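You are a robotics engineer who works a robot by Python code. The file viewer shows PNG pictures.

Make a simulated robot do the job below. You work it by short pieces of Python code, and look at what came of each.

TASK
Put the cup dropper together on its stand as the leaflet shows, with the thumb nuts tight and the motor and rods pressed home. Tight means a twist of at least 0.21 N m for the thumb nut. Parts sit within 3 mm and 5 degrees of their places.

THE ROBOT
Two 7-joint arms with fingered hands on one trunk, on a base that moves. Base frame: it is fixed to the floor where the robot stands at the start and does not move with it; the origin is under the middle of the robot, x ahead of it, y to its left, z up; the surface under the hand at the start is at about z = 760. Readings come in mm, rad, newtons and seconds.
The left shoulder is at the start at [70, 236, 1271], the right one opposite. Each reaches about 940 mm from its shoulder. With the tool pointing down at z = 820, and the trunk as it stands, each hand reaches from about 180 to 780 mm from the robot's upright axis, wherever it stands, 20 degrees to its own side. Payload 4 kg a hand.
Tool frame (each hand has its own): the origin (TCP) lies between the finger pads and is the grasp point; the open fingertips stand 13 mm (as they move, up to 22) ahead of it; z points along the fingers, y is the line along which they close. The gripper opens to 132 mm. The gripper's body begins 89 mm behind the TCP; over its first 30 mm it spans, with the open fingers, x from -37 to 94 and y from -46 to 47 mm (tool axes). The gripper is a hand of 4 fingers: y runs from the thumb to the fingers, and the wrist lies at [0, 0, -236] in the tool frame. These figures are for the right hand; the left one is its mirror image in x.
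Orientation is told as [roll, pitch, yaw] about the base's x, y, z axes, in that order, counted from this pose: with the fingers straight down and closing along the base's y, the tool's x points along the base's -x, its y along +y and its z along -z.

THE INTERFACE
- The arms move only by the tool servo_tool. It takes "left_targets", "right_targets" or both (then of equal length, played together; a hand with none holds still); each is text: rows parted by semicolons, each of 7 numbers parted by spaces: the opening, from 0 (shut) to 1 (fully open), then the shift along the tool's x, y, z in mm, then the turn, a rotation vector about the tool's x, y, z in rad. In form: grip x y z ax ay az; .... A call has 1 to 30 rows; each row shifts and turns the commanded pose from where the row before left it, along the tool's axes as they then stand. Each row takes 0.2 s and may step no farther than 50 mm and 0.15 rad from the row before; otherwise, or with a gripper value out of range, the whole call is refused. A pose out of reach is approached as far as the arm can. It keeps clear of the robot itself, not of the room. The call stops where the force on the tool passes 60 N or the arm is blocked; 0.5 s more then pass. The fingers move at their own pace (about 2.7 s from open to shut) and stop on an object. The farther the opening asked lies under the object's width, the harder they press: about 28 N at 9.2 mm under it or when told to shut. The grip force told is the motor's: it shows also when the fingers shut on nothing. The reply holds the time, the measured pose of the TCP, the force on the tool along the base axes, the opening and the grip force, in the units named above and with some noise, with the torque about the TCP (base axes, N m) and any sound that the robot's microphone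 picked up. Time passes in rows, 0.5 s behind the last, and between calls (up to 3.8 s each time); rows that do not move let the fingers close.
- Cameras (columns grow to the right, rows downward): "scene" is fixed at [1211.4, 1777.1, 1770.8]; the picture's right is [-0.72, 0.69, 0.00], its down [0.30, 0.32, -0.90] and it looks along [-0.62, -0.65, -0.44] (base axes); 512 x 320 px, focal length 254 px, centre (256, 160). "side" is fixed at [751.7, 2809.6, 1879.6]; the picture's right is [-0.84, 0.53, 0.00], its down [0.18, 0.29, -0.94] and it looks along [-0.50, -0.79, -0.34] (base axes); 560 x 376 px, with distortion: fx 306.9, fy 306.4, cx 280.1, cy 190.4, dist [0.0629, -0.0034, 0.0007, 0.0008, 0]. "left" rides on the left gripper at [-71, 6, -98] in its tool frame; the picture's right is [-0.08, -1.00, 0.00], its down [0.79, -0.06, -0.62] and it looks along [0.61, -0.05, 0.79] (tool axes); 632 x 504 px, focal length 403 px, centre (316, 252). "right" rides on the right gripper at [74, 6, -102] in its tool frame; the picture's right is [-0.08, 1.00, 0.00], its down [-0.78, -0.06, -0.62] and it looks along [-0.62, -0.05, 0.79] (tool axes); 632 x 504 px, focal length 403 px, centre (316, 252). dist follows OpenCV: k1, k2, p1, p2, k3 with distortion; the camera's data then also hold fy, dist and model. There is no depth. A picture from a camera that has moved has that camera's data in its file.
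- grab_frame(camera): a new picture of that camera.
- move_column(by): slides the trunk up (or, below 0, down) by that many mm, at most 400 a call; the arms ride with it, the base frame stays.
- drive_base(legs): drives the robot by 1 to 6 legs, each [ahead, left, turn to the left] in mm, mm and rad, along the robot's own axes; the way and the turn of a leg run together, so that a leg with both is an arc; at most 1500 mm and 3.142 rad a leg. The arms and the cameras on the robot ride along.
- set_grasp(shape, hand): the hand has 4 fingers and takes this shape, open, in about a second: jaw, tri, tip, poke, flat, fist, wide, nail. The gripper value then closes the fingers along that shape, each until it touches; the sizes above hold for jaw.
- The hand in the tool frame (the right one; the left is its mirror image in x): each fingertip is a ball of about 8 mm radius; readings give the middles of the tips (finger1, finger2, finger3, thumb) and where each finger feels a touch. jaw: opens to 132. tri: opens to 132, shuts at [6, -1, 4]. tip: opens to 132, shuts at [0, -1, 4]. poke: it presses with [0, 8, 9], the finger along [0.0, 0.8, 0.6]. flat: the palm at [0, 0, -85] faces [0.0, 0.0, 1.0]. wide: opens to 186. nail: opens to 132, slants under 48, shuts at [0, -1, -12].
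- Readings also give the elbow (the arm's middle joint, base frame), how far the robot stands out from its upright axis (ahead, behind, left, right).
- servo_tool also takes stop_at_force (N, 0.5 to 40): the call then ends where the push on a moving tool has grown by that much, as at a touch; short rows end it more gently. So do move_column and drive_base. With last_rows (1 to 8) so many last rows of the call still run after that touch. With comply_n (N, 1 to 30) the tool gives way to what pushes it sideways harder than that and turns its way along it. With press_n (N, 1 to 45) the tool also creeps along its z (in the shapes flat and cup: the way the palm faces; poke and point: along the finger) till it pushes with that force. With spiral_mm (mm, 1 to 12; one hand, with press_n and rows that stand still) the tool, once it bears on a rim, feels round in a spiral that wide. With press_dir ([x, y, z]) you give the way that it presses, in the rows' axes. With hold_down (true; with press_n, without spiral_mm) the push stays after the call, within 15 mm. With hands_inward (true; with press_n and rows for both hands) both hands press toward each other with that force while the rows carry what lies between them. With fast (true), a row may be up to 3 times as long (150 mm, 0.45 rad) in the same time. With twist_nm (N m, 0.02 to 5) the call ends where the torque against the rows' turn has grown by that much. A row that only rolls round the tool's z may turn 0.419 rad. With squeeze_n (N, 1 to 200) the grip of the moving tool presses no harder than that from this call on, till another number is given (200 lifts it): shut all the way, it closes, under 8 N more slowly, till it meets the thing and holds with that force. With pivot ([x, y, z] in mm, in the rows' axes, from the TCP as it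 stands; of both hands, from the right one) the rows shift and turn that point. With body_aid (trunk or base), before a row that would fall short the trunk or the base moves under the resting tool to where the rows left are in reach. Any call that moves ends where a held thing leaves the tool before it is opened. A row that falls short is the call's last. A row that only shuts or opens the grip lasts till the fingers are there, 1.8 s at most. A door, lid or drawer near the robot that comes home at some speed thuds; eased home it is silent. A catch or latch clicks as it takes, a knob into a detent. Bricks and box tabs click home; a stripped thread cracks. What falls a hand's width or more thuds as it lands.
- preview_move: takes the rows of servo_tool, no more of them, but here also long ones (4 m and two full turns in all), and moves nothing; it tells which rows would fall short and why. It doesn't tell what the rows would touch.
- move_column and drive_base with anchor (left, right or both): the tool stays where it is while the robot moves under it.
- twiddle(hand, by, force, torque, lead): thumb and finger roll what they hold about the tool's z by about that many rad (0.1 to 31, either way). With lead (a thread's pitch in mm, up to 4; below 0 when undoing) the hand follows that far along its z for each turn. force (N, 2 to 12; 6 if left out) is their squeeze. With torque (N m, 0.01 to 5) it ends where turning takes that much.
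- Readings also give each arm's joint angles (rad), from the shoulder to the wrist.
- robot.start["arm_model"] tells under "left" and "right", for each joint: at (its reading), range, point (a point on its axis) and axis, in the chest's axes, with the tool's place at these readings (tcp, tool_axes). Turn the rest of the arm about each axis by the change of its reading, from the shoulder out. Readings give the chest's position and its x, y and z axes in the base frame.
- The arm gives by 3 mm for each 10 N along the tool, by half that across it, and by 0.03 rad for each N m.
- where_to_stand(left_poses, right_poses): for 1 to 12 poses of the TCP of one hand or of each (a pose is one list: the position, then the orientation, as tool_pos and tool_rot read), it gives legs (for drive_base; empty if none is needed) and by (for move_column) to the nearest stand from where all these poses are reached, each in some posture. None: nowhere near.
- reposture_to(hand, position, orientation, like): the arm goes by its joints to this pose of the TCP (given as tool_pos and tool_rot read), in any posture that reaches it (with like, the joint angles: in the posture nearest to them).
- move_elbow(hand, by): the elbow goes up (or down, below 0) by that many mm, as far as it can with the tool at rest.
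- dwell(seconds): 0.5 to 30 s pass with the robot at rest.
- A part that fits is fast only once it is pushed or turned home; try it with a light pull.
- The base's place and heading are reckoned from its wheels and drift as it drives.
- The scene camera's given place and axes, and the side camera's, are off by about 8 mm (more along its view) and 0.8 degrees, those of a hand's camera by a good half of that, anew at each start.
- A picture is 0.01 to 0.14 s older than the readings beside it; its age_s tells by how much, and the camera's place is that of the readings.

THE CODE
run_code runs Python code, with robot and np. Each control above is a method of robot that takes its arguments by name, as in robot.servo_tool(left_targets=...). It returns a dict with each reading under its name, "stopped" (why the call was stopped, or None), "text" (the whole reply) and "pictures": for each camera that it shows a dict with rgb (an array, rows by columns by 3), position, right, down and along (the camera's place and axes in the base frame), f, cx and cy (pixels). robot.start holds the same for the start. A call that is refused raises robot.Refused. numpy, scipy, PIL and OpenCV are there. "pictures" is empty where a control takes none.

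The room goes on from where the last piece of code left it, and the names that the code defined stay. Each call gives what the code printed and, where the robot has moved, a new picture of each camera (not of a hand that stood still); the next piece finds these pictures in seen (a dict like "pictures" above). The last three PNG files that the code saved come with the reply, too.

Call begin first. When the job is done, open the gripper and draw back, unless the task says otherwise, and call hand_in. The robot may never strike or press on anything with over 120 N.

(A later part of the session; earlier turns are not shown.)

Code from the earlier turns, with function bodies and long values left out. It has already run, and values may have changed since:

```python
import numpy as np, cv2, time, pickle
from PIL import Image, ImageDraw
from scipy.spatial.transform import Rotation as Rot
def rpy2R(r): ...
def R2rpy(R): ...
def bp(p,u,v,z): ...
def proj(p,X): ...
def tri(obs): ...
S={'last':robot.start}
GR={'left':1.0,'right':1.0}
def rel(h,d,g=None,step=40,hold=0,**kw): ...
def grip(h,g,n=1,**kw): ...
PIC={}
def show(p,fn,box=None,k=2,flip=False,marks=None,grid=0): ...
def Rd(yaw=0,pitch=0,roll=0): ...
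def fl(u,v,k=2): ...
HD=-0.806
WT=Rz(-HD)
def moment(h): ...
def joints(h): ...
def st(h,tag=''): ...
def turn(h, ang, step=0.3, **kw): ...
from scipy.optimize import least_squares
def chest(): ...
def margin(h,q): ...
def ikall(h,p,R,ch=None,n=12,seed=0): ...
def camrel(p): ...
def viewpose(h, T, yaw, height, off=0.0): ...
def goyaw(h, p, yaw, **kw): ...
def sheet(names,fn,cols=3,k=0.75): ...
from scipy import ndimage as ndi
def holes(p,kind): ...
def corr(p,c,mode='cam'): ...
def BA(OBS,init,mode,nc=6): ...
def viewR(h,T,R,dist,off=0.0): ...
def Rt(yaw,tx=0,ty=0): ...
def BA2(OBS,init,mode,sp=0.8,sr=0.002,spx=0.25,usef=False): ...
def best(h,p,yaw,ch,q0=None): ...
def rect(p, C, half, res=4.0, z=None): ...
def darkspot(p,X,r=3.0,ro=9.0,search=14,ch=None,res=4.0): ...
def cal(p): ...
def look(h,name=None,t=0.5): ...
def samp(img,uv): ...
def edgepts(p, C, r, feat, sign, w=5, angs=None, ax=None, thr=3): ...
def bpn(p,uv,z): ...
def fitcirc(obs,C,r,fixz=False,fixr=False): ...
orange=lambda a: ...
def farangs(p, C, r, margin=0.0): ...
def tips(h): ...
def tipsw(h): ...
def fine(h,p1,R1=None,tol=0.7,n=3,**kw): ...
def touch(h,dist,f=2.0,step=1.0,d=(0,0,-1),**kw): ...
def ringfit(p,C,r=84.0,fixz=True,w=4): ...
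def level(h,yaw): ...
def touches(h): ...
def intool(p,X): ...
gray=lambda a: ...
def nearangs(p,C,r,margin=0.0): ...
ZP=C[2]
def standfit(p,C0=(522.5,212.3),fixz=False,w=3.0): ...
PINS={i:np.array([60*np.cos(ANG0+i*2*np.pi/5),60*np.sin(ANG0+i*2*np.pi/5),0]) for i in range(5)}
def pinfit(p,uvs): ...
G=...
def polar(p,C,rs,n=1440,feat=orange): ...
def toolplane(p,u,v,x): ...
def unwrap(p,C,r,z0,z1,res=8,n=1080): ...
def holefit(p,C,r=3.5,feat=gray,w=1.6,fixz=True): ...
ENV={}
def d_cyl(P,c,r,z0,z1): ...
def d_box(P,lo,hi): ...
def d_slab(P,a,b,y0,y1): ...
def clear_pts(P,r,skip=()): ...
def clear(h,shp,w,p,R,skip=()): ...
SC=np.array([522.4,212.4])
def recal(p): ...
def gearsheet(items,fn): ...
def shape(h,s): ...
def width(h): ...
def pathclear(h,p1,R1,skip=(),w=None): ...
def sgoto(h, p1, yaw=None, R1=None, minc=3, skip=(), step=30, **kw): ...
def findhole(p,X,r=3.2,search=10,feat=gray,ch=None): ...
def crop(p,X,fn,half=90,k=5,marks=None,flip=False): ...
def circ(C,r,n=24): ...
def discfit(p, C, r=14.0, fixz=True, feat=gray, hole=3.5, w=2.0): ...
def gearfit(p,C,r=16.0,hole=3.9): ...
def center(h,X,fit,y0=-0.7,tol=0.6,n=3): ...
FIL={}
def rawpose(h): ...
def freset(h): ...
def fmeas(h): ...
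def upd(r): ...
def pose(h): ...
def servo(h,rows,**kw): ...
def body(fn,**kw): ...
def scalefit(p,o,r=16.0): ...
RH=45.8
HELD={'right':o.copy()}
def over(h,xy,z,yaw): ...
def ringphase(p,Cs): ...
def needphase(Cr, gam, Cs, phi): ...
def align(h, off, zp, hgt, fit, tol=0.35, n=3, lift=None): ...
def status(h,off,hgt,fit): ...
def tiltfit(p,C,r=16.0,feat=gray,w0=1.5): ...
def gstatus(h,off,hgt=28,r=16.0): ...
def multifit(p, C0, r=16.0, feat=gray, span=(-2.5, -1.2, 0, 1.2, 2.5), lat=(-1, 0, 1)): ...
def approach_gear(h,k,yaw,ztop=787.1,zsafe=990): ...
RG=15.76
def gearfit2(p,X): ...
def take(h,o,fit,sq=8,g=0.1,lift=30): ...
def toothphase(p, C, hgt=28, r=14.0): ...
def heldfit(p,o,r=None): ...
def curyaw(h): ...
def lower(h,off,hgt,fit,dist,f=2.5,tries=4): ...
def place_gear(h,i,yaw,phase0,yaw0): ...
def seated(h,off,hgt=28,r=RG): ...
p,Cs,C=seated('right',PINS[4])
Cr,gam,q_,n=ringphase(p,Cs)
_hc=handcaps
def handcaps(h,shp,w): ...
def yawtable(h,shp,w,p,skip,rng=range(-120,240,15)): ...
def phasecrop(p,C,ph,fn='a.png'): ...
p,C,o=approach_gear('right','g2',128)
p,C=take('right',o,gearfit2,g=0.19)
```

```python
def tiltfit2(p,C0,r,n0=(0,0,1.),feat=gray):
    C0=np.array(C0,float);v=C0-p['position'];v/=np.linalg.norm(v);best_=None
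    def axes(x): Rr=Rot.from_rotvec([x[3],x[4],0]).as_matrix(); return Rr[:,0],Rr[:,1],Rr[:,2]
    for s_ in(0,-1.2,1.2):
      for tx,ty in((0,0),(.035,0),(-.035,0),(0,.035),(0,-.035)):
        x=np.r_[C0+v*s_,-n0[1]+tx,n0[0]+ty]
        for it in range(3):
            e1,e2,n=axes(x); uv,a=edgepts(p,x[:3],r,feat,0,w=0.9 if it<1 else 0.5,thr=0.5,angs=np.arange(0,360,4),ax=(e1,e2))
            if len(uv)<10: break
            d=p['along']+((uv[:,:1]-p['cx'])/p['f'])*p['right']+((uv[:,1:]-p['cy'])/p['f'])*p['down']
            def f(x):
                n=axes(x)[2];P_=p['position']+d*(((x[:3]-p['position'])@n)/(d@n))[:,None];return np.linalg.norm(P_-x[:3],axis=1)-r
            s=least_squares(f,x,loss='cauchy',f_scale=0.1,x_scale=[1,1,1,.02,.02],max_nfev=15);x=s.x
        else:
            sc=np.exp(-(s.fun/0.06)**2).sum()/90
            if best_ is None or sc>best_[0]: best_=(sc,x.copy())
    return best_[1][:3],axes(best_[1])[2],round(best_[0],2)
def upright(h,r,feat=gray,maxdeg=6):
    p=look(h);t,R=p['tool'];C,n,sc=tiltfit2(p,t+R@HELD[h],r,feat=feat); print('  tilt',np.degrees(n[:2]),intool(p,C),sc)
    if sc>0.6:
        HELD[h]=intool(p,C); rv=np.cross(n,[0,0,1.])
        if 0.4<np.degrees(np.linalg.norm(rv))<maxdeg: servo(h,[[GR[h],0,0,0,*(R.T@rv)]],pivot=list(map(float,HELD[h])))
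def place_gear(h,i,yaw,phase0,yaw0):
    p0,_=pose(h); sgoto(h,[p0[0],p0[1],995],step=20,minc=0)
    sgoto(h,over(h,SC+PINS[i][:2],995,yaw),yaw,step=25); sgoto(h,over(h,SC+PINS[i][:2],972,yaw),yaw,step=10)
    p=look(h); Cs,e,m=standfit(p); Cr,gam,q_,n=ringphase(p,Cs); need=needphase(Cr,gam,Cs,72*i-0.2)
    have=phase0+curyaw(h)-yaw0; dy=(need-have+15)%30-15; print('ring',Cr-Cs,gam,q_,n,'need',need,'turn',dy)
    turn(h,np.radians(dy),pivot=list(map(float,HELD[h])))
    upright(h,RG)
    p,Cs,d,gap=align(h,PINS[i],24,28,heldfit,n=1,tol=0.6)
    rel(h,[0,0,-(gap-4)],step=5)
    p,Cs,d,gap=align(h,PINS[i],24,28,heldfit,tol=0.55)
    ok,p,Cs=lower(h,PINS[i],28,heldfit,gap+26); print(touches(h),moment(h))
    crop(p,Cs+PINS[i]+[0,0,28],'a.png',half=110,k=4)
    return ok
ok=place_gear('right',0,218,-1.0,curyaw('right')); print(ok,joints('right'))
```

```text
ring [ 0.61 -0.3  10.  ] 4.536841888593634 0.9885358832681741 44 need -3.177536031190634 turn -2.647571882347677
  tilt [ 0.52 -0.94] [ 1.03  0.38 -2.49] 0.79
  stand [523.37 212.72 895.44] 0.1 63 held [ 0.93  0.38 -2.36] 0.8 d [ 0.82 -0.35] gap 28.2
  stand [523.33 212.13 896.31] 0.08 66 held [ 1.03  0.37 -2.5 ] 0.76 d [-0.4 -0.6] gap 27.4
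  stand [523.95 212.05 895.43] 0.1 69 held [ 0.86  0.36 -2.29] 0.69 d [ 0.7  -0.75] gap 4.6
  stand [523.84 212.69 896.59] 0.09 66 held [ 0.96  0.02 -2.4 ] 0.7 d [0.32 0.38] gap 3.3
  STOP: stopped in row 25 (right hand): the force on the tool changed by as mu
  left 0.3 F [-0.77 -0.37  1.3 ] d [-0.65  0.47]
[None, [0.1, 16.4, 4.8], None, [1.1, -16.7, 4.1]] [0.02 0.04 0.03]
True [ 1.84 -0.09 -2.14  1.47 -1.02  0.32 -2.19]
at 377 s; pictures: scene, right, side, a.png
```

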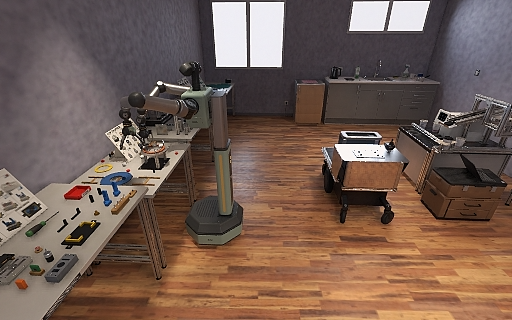

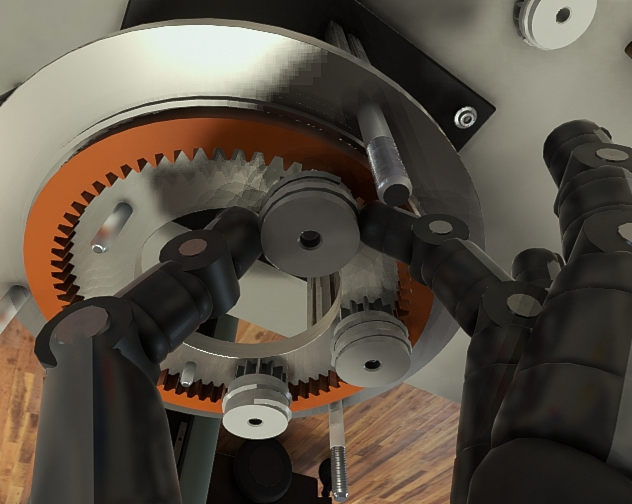

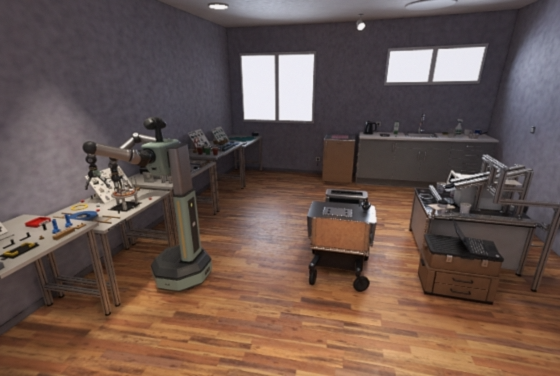

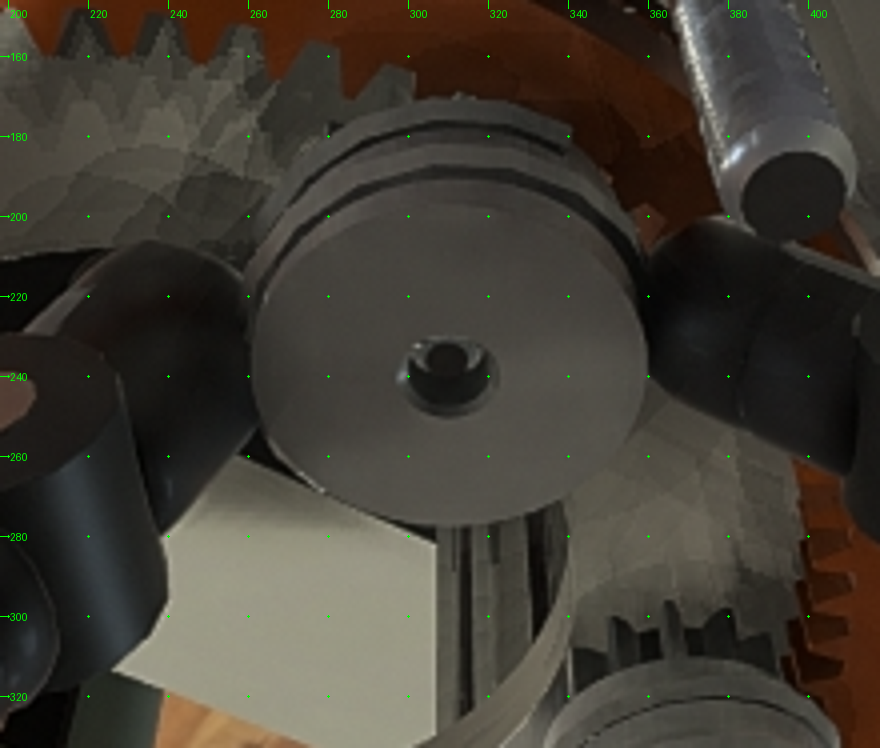

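```python
grip('right',0.34,2); rel('right',[0,0,40],step=7)
p,Cs,C=seated('right',PINS[0]); ENV['pg0']=(d_cyl,SC+PINS[0][:2],17.5,895,924)
p,C,o=approach_gear('right','g3',118)
p,C=take('right',o,gearfit2,g=0.19); del ENV['g3']; print(tips('right').ravel(),curyaw('right'))
phasecrop(p,C,0); crop(p,C,'b.png',half=100,k=4,marks=circ(C,RG))
```

```text
stand [522.5  213.35 895.09] 0.09 76 part-pin [ 2.4   1.4  32.97] 0.53
hover (array([689.59, 121.92, 787.1 ]), np.float64(3.412089105297882), np.float64(0.014302001541865783))
[689.22 122.84 786.34] 0.75
  off [ 1.18 -2.16 -4.6 ] 0.78
  off [ 0.35 -0.2  -3.76] 0.66
  w 31.1 7.6 [None, [-0.7, 16.9, 5.0], None, [0.6, -17.1, 2.5]]
  held [-0.15  0.09 -4.08] 0.74 w 31.1
[ 22.8  82.6   2.6   0.3  23.7   5.3 -23.8  77.8   3.7   0.4 -24.3   3.1] 117.85741845841034
at 396 s; pictures: scene, right, side, a.png, b.png
```

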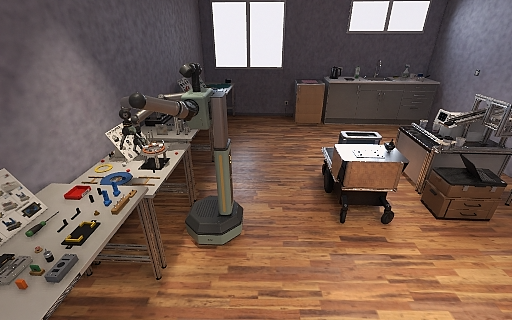

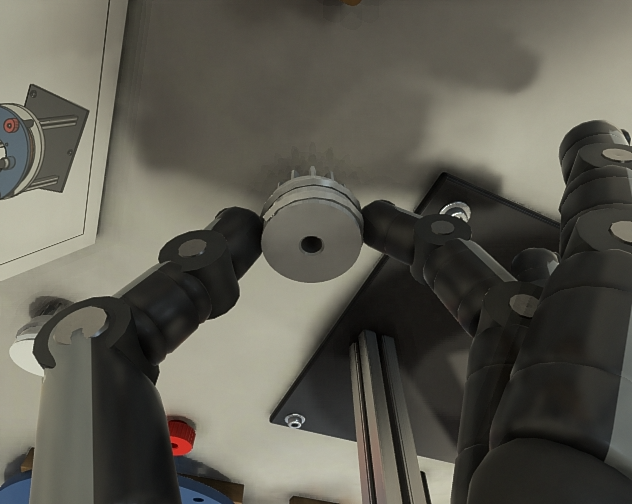

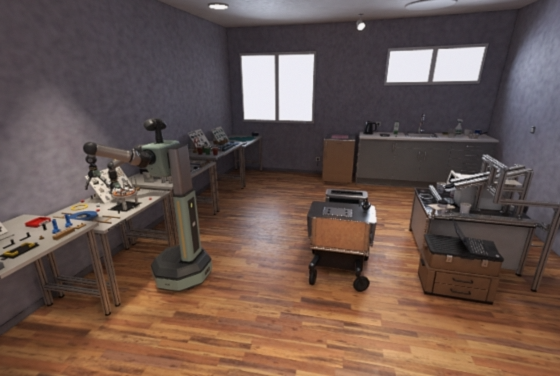

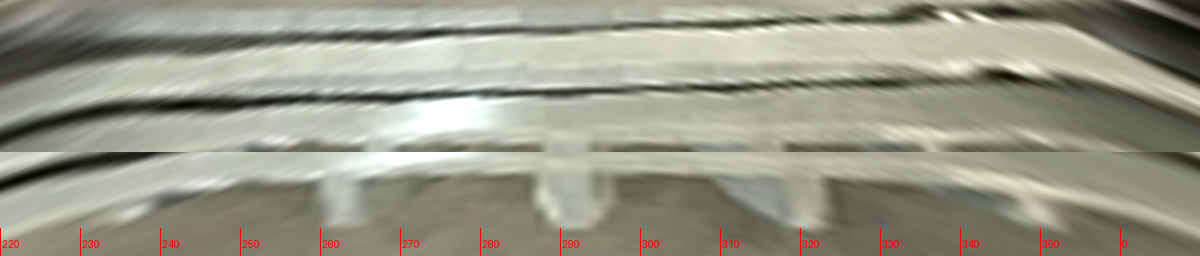

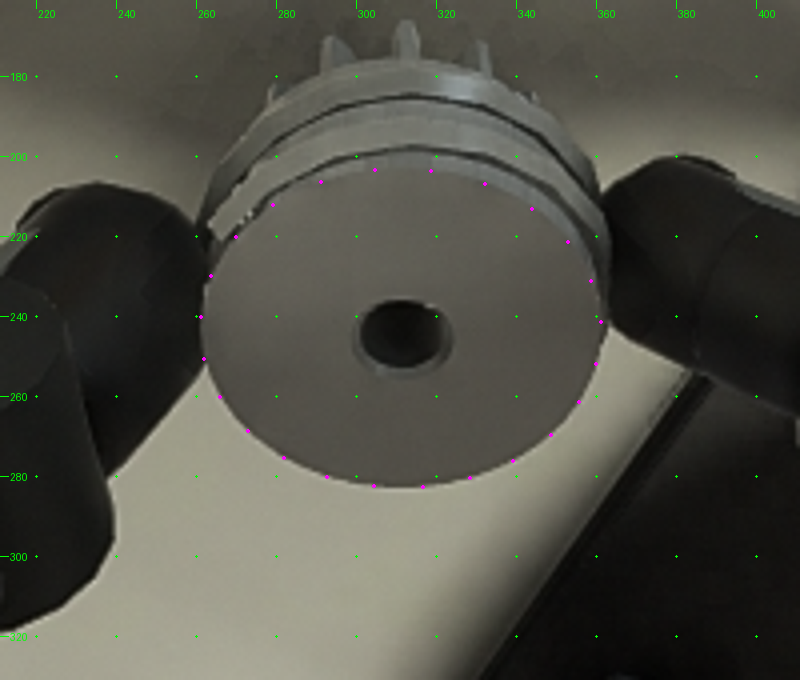

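```python
sgoto('left',[540,520,1030],130)
ok=place_gear('right',1,2,22.0,curyaw('right')); print(ok,joints('right'))
```

```text
ring [ 0.04 -0.53 10.  ] 4.469226918285208 0.8393720807836859 18 need -3.1344334662481117 turn 0.6030411501781572
  tilt [0.43 0.41] [ 0.21  0.22 -4.56] 0.84
  stand [521.86 213.16 894.9 ] 0.09 98 held [ 0.3   0.21 -4.64] 0.77 d [0.05 1.52] gap 27.9
  stand [522.44 212.93 895.16] 0.09 99 held [ 0.35  0.2  -4.7 ] 0.77 d [ 0.77 -0.22] gap 28.3
  stand [521.5  212.65 894.8 ] 0.08 99 held [ 0.49  0.22 -4.89] 0.7 d [-0.05 -1.04] gap 5.0
  stand [521.45 212.45 894.74] 0.09 97 held [ 0.45  0.22 -4.84] 0.7 d [-0.4  -0.14] gap 5.1
  STOP: stopped in row 26 (right hand): the force on the tool changed by as mu
  left 0.7 F [0.19 0.92 0.2 ] d [0.18 0.53]
[None, [-0.2, 16.8, 4.9], None, [1.7, -17.0, 2.9]] [ 0.01  0.01 -0.01]
True [ 1.75 -0.17 -1.97  1.43 -1.17  0.23  1.57]
at 417 s; pictures: scene, right, left, side, a.png
```

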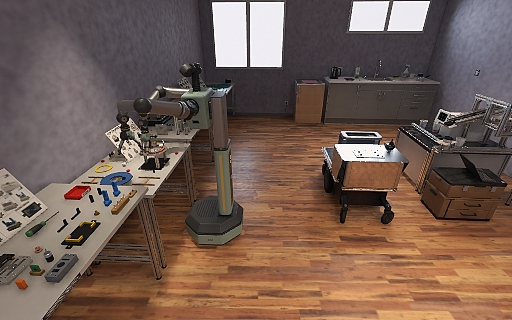

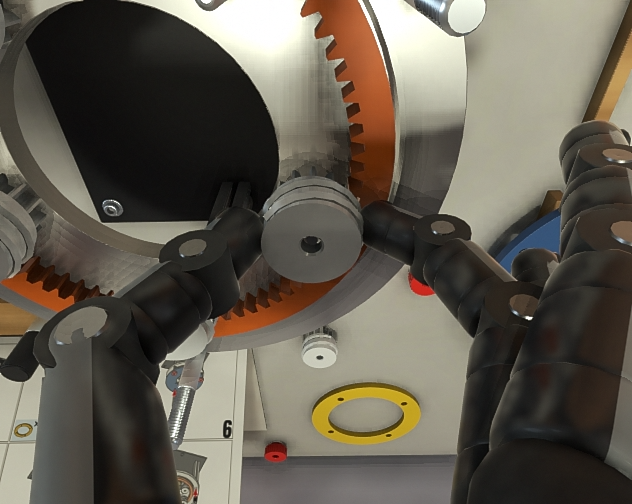

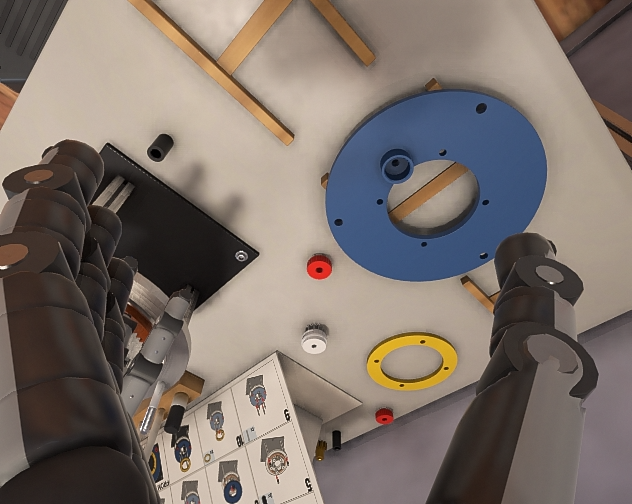

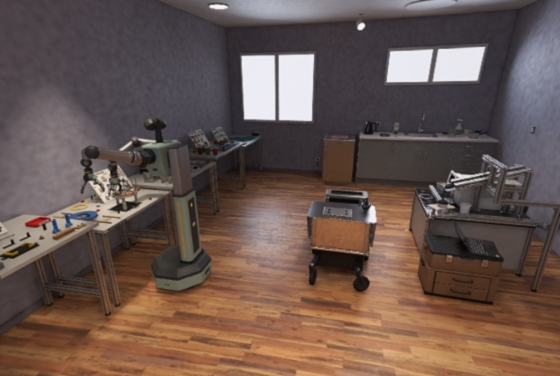

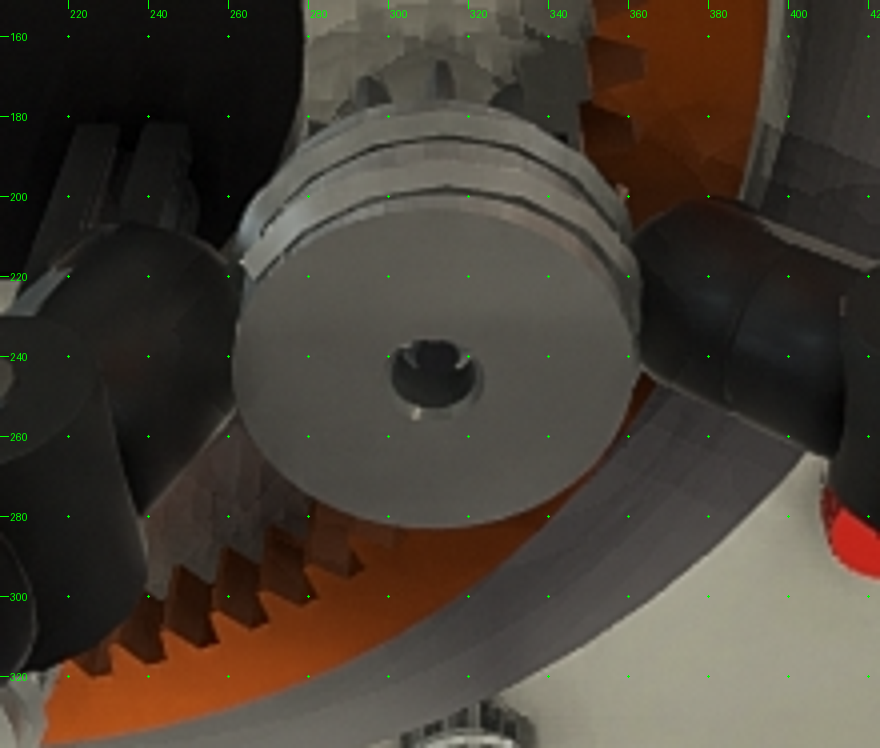

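```python
grip('right',0.34,2); rel('right',[0,0,75],step=8); ENV['pg1']=(d_cyl,SC+PINS[1][:2],17.5,895,924)
sgoto('right',[520,-110,1040],40)
shape('left','tip'); grip('left',0.35,2)
for dz in(0,-60,-120):
    c,Cc=chest(); ch=(c+[0,0,dz],Cc)
    for z in(785,990):
        q,e=best('left',[780,269,z],75,ch); print(dz,z,q,round(e,1),margin('left',q).min().round(2))
```

```text
0 785 [ 1.36 -0.16 -2.57  0.32 -0.85  0.75 -0.93] 16.2 0.0
0 990 [ 1.8  -0.1  -2.52  0.65 -1.06  0.89 -0.96] 0.2 0.05
-60 785 [ 1.47 -0.16 -2.57  0.38 -0.94  0.81 -0.96] 4.9 0.0
-60 990 [ 1.9  -0.12 -2.57  0.65 -1.11  1.   -0.99] 0.4 0.0
-120 785 [ 1.63 -0.12 -2.54  0.55 -0.97  0.83 -0.93] 0.2 0.02
-120 990 [ 1.97 -0.14 -2.57  0.6  -1.25  1.07 -1.12] 7.2 0.0
at 429 s; pictures: scene, right, left, side
```

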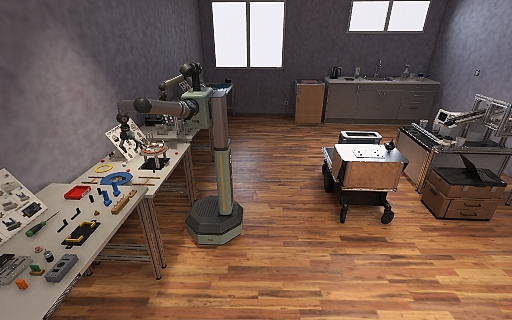

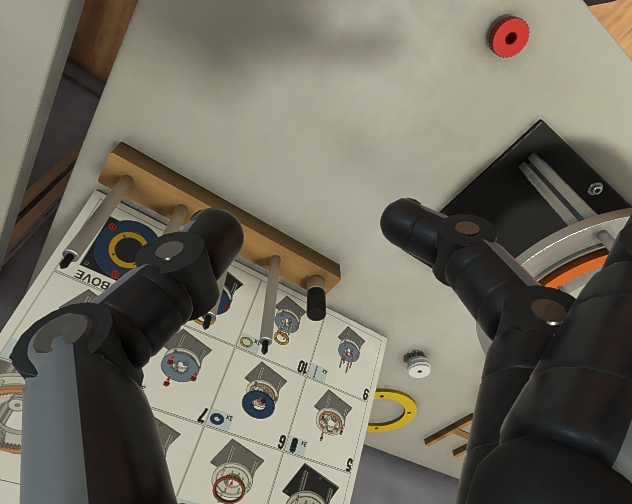

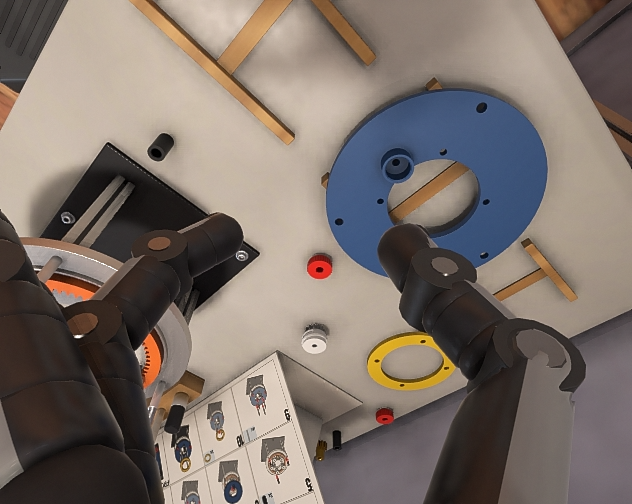

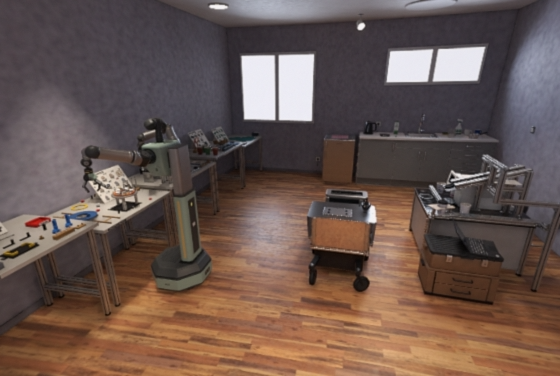

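```python
lib8=r'''
OFF=np.zeros(3)
def rawpose(h):
    r=S['last']; return WT@np.array(r[h+'_tool_pos'],float)+OFF, WT@rpy2R(r[h+'_tool_rot'])
def chest():
    r=S['last'];return WT@np.array(r['chest position'])+OFF, WT@np.array(r['chest axes']).T
def bpose(p,R): return list(map(float,WT.T@(np.array(p,float)-OFF))), list(map(float,R2rpy(WT.T@R)))
def robpos():
    x,y,hd=S['last']['robot x, y, heading']; return WT@np.array([x,y,0])+OFF,hd-HD
def shiftframe(d):
    OFF[:]=OFF+np.array([d[0],d[1],0])
    for h in FIL: FIL[h]['p']=FIL[h]['p']+[d[0],d[1],0]; FIL[h]['z']=FIL[h]['z']+[d[0],d[1],0]
def coarse(p,C,r,feat,sign,span=12,step=1.0,angs=None,dr=1.0):
    a=np.radians(np.arange(0,360,4.) if angs is None else np.asarray(angs));u=np.stack([np.cos(a),np.sin(a),0*a],1)
    img=ndi.gaussian_filter(feat(p['rgb'].astype(float)),0.7);g=np.arange(-span,span+1e-6,step)
    D=np.array([[x,y,0] for x in g for y in g])+np.array(C)
    df=samp(img,proj(p,D[:,None]+(r+dr)*u[None]))-samp(img,proj(p,D[:,None]+(r-dr)*u[None]))
    sc=np.clip(np.abs(df) if sign==0 else df*sign,-5,25).mean(1);return D[sc.argmax()],sc.max()
def relocate(h):
    p=look(h);C,sc=coarse(p,[*SC,ZP],RH,gray,1);Cs,e,m=standfit(p,C[:2]);print('  stand seen at',Cs,round(e,2),m,round(sc,1))
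    if e<0.15 and m>55: shiftframe(SC-Cs[:2])
    return p,Cs
'''
open('lib8.py','w').write(lib8); exec(lib8)
body(robot.drive_base,legs=[[70,0,0]]); print(robpos())
sgoto('left',[540,300,1020],90); p,Cs=relocate('left'); show(p,'a.png',k=1.5)
p,C,o=approach_gear('left','g4',75)
p,C=take('left',o,gearfit2,g=0.19); del ENV['g4']; print(tips('left').ravel(),curyaw('left'))
phasecrop(p,C,0,'c.png'); crop(p,C,'b.png',half=100,k=4,marks=circ(C,RG))
```

```text
(array([142.56, 152.31,   0.  ]), 0.006000000000000005)
  stand seen at [522.32 213.18 895.35] 0.12 93 17.4
hover (array([778.48, 265.57, 787.1 ]), np.float64(3.565472647917875), np.float64(0.08362229560258139))
[778.84 265.06 786.84] 0.83
  off [-1.07 -1.41 -3.72] 0.81
  off [-0.61 -0.94 -3.92] 0.83
  w 30.7 7.8 [None, [1.1, 16.9, 4.2], None, [-1.1, -17.6, 3.4]]
  held [-0.54 -0.14 -4.21] 0.7 w 30.7
[-23.   85.    1.3   0.1  22.1   5.4  22.7  89.4  -0.5  -0.6 -25.1   3.3] 74.82828804408551
at 447 s; pictures: scene, right, left, side, a.png, c.png, b.png
```

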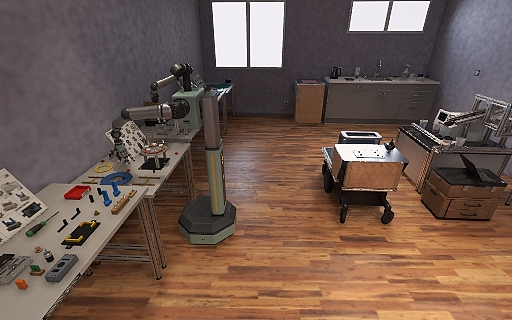

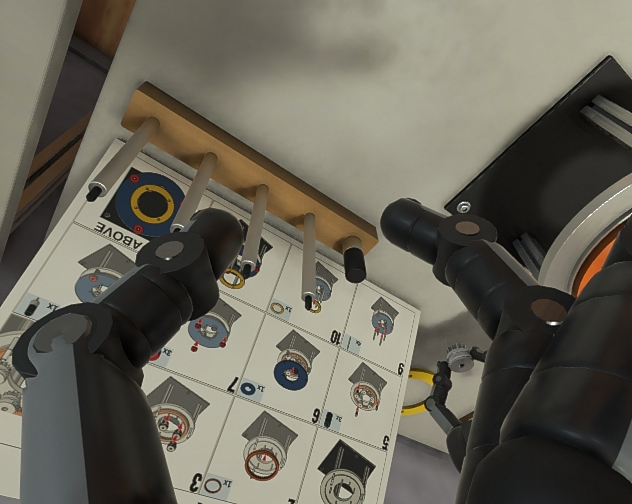

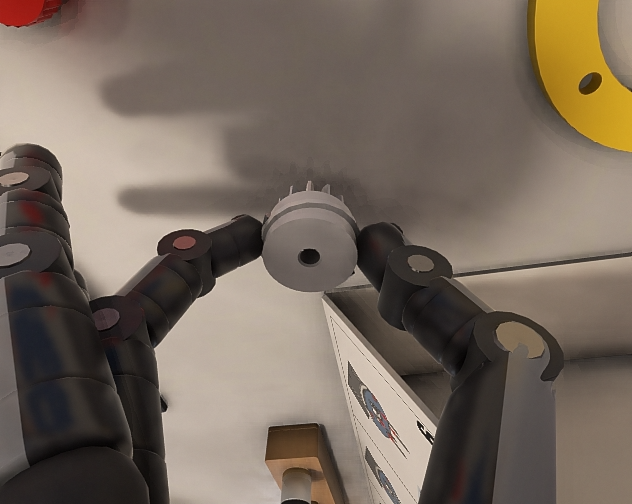

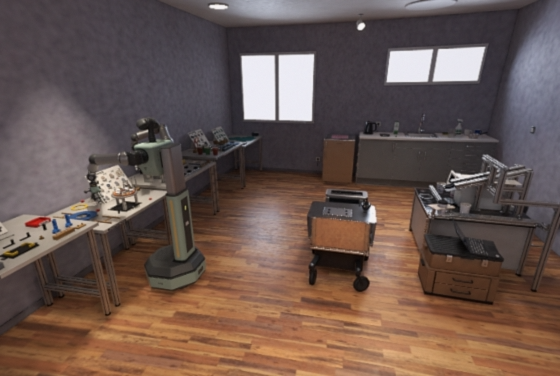

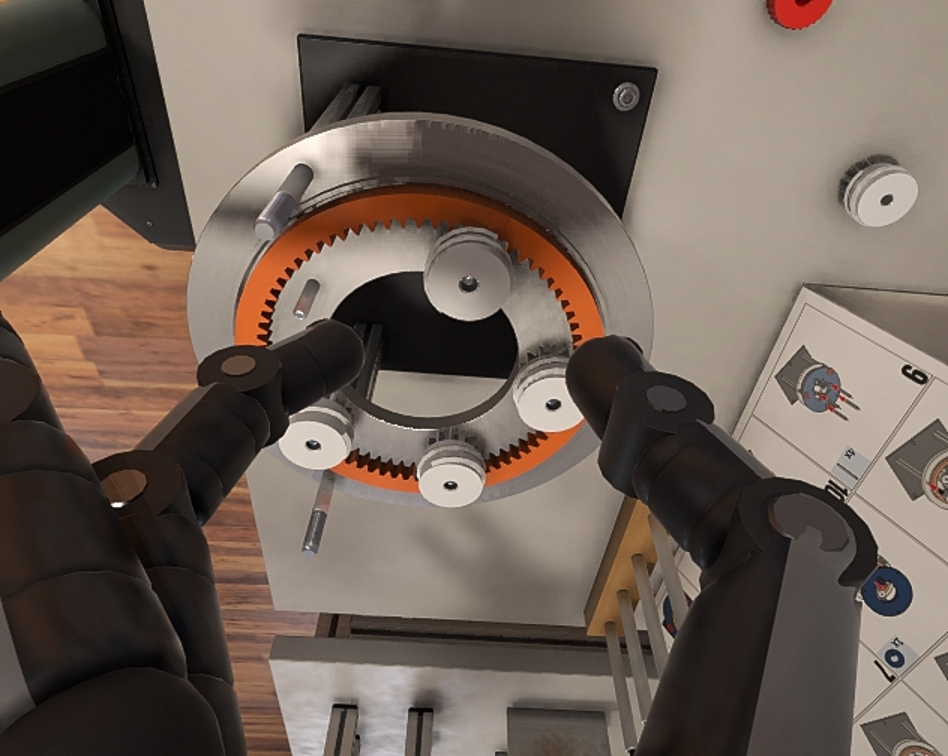

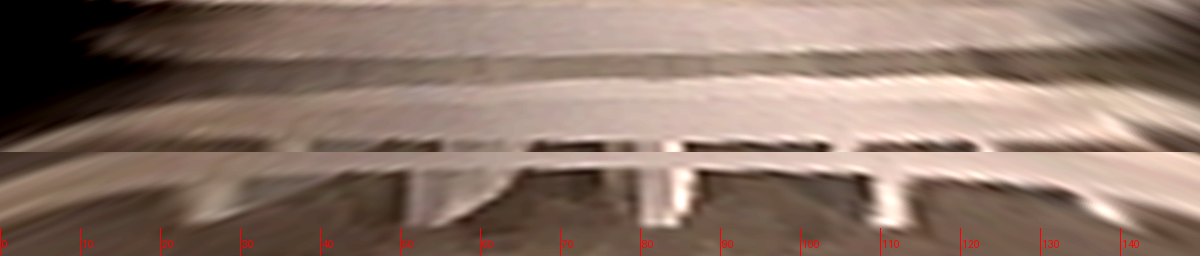

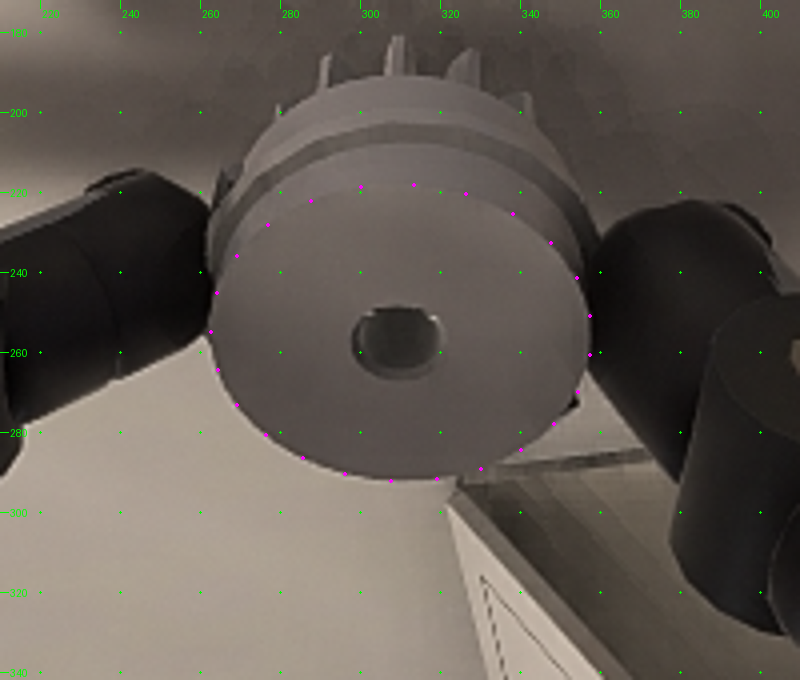

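```python
ok=place_gear('left',2,79,22.0,curyaw('left')); print(ok,joints('left'))
```

```text
ring [ 0.51 -0.44 10.  ] 4.447597563151395 0.9939867688743275 37 need -2.066846008576789 turn 1.807857866481271
  tilt [-0.08 -0.31] [-0.69  0.06 -4.49] 0.86
  stand [522.18 211.96 895.64] 0.1 60 held [-0.53  0.05 -4.29] 0.85 d [-0.94 -0.16] gap 28.6
  stand [522.41 212.2  895.73] 0.09 65 held [-0.55  0.04 -4.31] 0.85 d [-0.02  0.56] gap 29.1
  stand [521.56 213.34 895.16] 0.09 61 held [-0.61  0.04 -4.39] 0.78 d [-0.73  2.25] gap 4.9
  stand [521.79 213.02 895.69] 0.09 62 held [-0.56  0.04 -4.32] 0.76 d [-0.01  0.03] gap 4.2
  STOP: stopped in row 25 (left hand): the force on the tool changed by as muc
  left -0.4 F [-0.3   0.98  1.3 ] d [-0.76  0.21]
[None, [1.3, 17.0, 5.7], None, [-0.9, -17.0, 2.8]] [-0.02 -0.04 -0.03]
True [ 1.79  0.41 -2.    2.34 -1.18 -0.08  0.13]
at 466 s; pictures: scene, left, side, a.png
```

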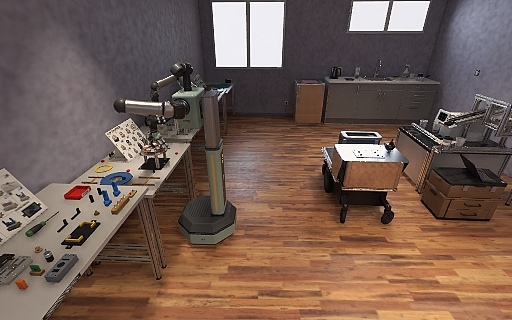

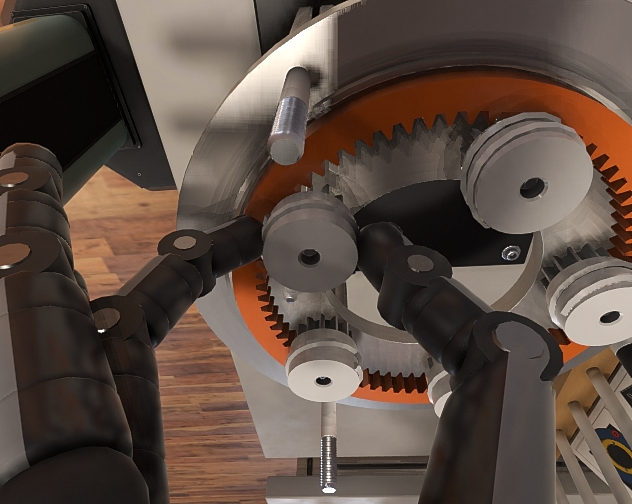

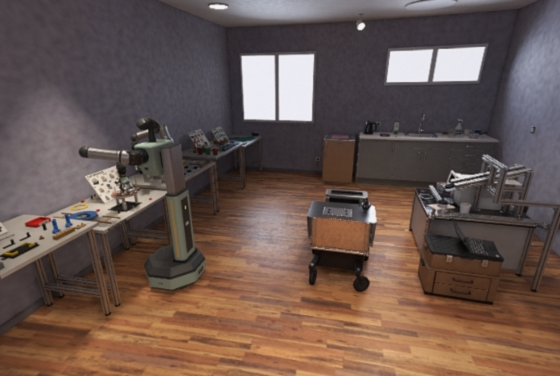

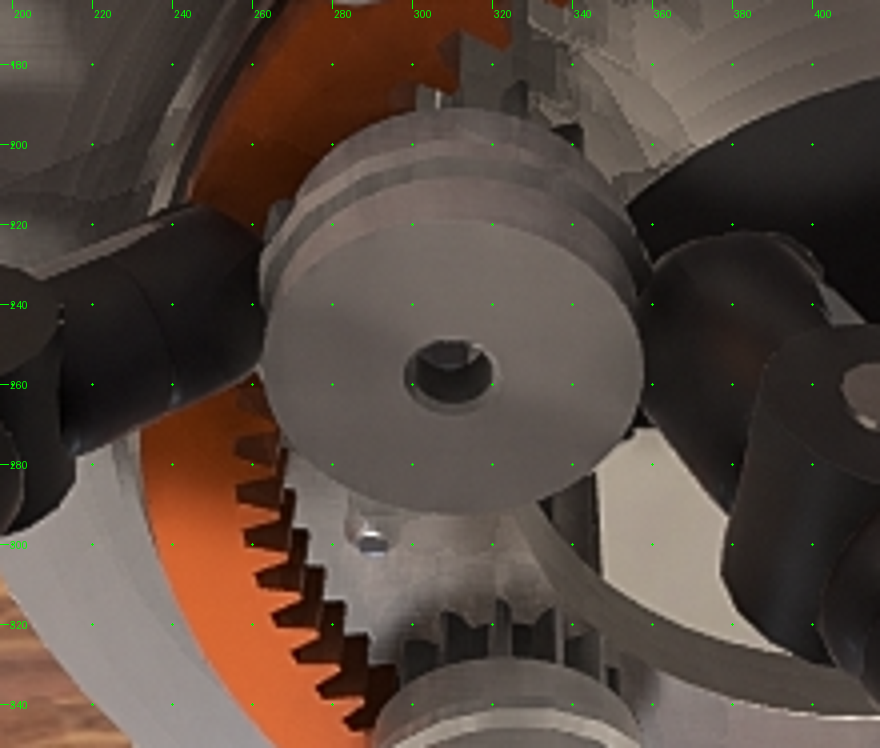

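```python
grip('left',0.34,2); rel('left',[0,0,75],step=8); ENV['pg2']=(d_cyl,SC+PINS[2][:2],17.5,895,924)
shape('left','wide')
sgoto('left',[540,235,1010],60); p1=look('left','five1'); Cs,e,m=standfit(p1); print(Cs,e,m)
for i in range(5):
    f=findhole(p1,Cs+PINS[i]+[0,0,28],search=5); print(i,f[0]-Cs-PINS[i] if f else None)
show(p1,'a.png',k=2)
sgoto('left',[540,300,1060],0); p2=look('left','col1'); show(p2,'b.png',k=2,grid=50)
show(PIC['cr10'],'c.png',k=2,grid=50)
```

```text
[522.7  211.49 895.27] 0.11711374001427544 105
0 [-0.15 -0.13 28.  ]
1 [-0.13 -0.34 28.  ]
2 [ 1.01  0.27 28.  ]
3 [ 0.57  0.98 28.  ]
4 [-0.89  0.47 28.  ]
at 476 s; pictures: scene, left, side, a.png, b.png, c.png
```

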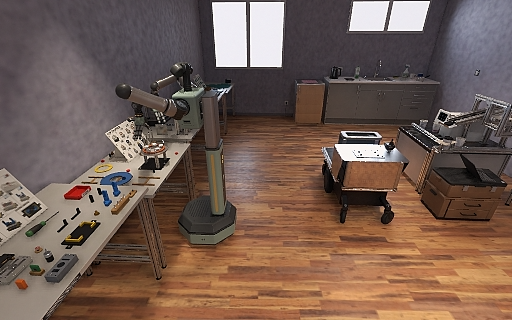

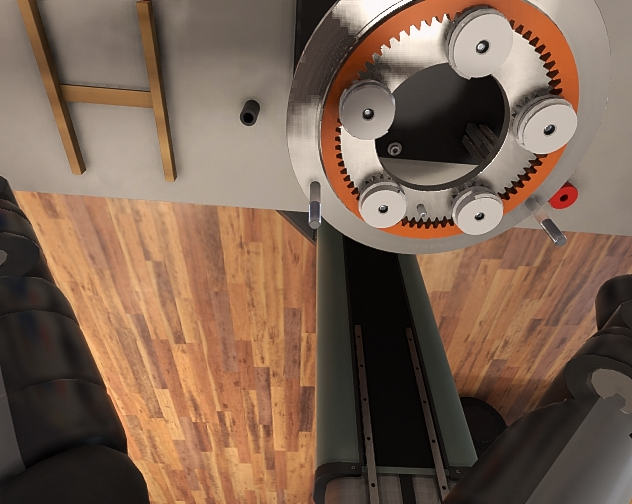

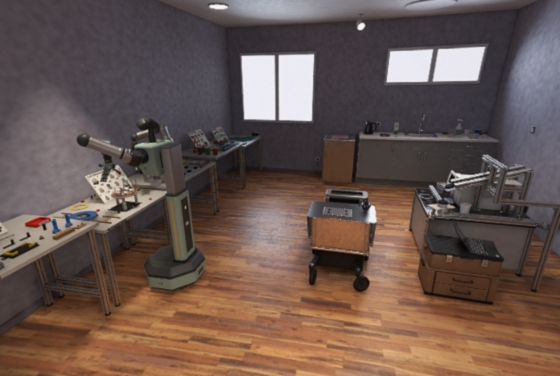

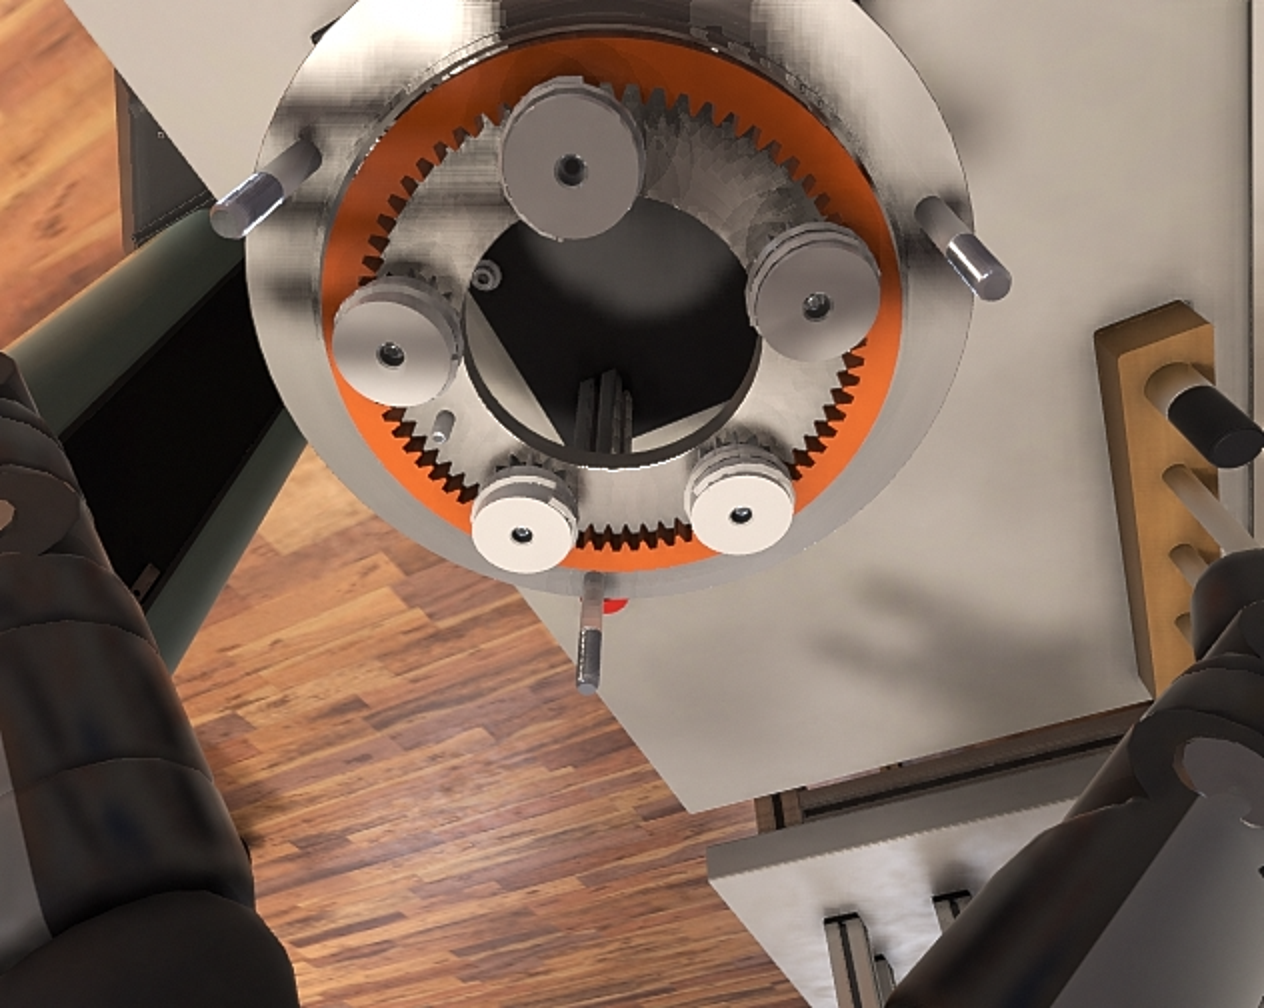

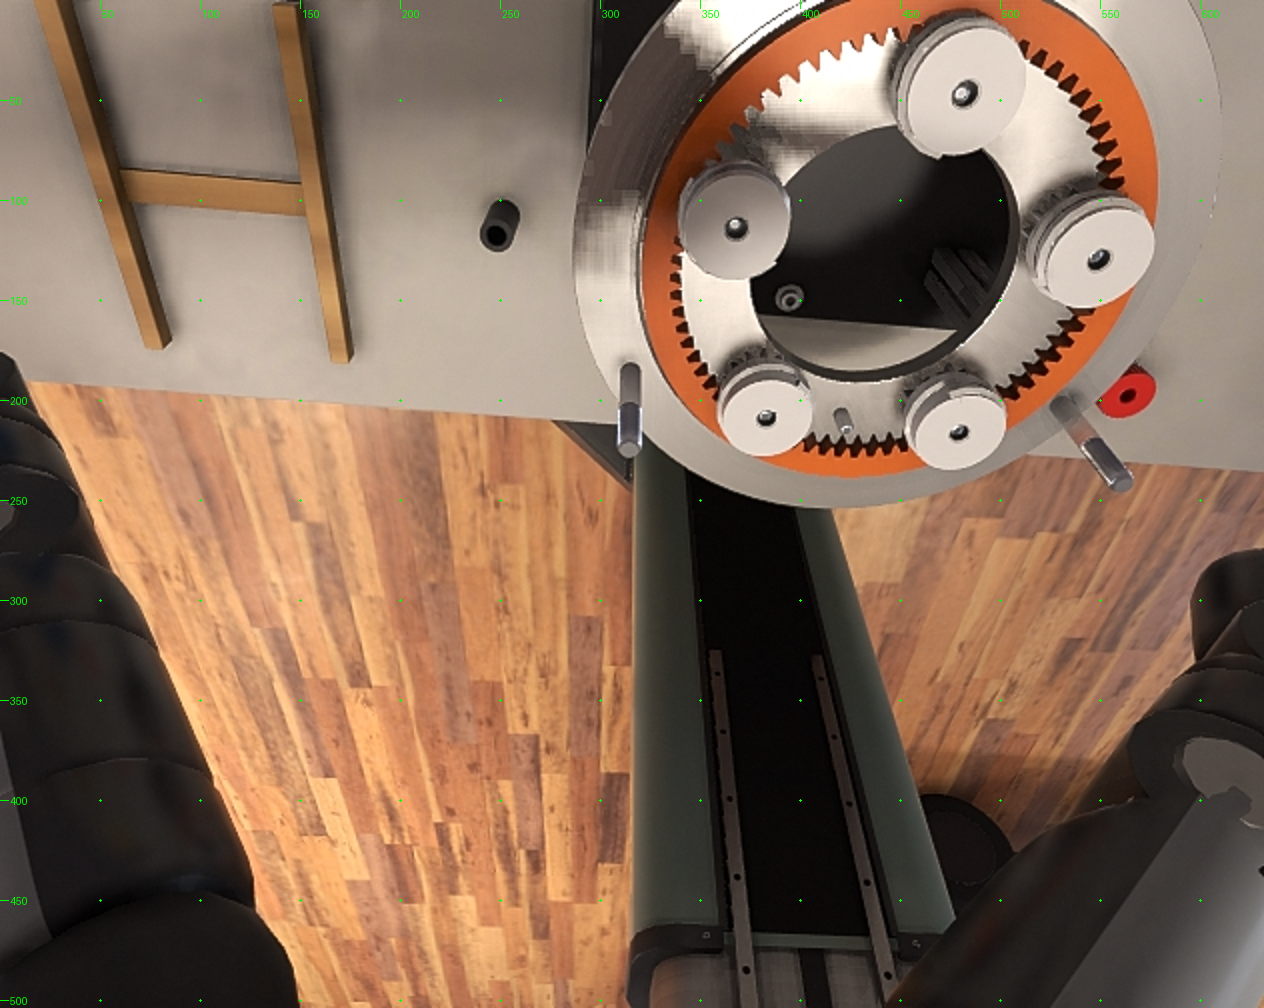

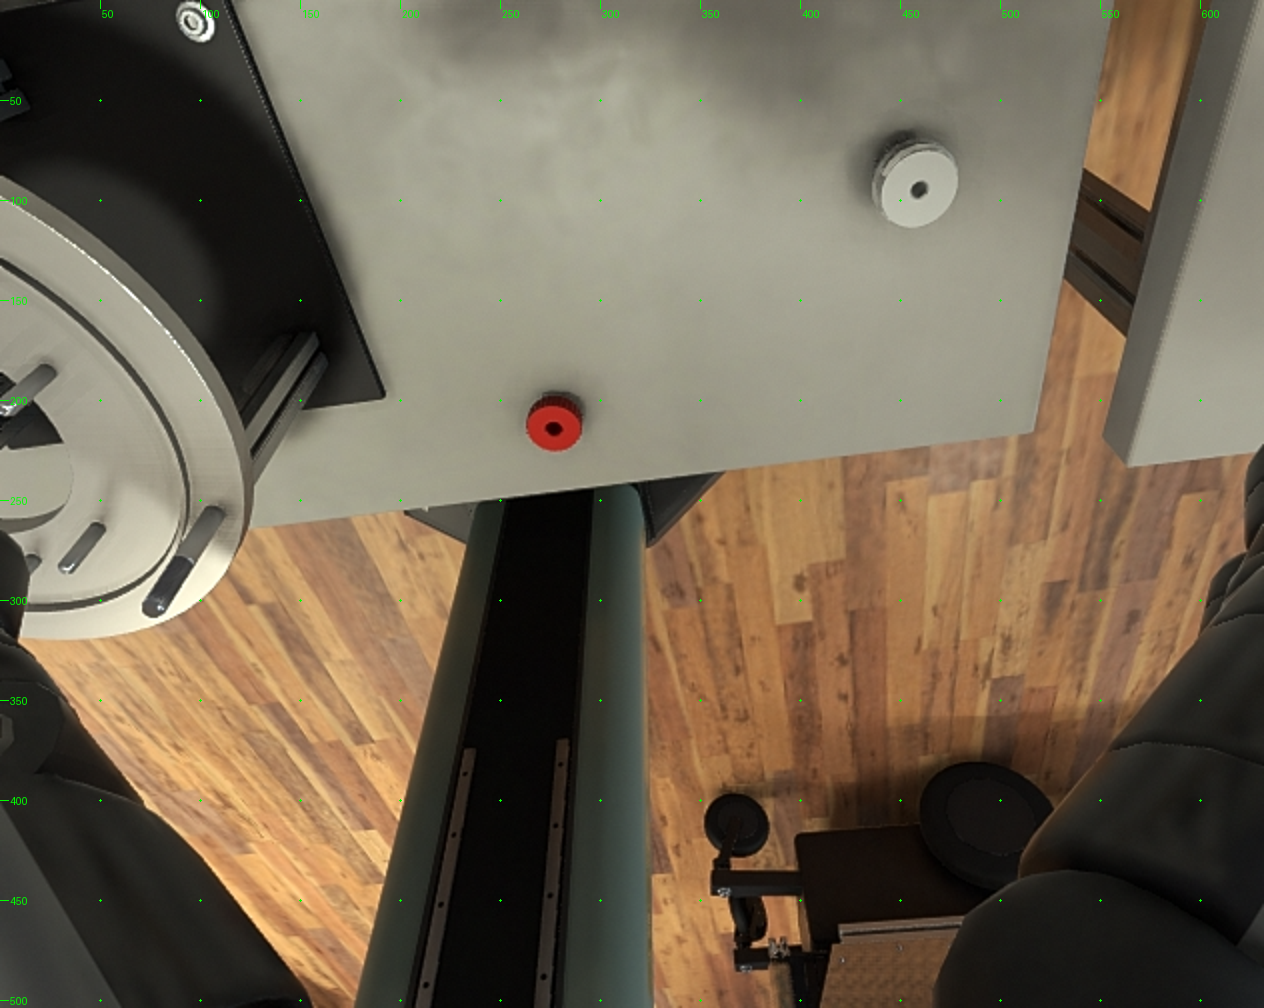

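```python
a=dict(recal(PIC['cr10'])); a['position']=a['position']+robpos()[0]-np.array([67.5,150.2,0])
print(tri([(p2,715/2,651/2),(a,469/2,749/2)]),tri([(p2,818/2,656/2),(a,563/2,740/2)]),robpos())
print('table edge',bp(p2,15,191,760),bp(p2,630,235,760))
b=cal(PIC['back0']); c0=cal(PIC['c0'])
for n,uv1,uv2 in(('nutA',fl(511,600),(350.5,348)),('sp2top',fl(587,472),(300,380.5)),('piniontop',fl(606,428),(281.5,392))): print(n,tri([(b,*uv1),(c0,*uv2)]))
print('sp3',bp(b,*fl(689,311),788),bp(b,*fl(688,339),760))
print('leaf top',tri([(b,*fl(672,197)),(cal(PIC['sv1']),*fl(983,170))]))
print('edge',bp(b,*fl(180,1005),760),bp(b,*fl(693,276),760),'prop',bp(b,*fl(655,540),762),'foot',bp(b,*fl(588,627),762))
```

```text
(array([ 92.63, 195.98, 688.08]), [2.2, 2.2]) (array([ 94.07, 104.69, 689.12]), [1.91, 1.91]) (array([142.36, 151.52,   0.  ]), 0.006000000000000005)
table edge [367.65 637.35 760.  ] [ 361.66 -101.95  760.  ]
nutA (array([1007.5 ,  203.55,  774.5 ]), [1.41, 1.41])
sp2top (array([1002.02,   99.55,  791.85]), [1.2, 1.2])
piniontop (array([1008.55,   49.62,  790.05]), [1.6, 1.6])
sp3 [1004.54 -133.67  788.  ] [1004.07 -134.34  760.  ]
leaf top (array([ 921.37,  194.38, 1024.58]), [0.61, 0.61])
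edge [1044.14  435.2   760.  ] [1034.9  -248.38  760.  ] prop [948.63 113.29 762.  ] foot [961.92 195.25 762.  ]
at 476 s; pictures: none, as the robot has not moved
```

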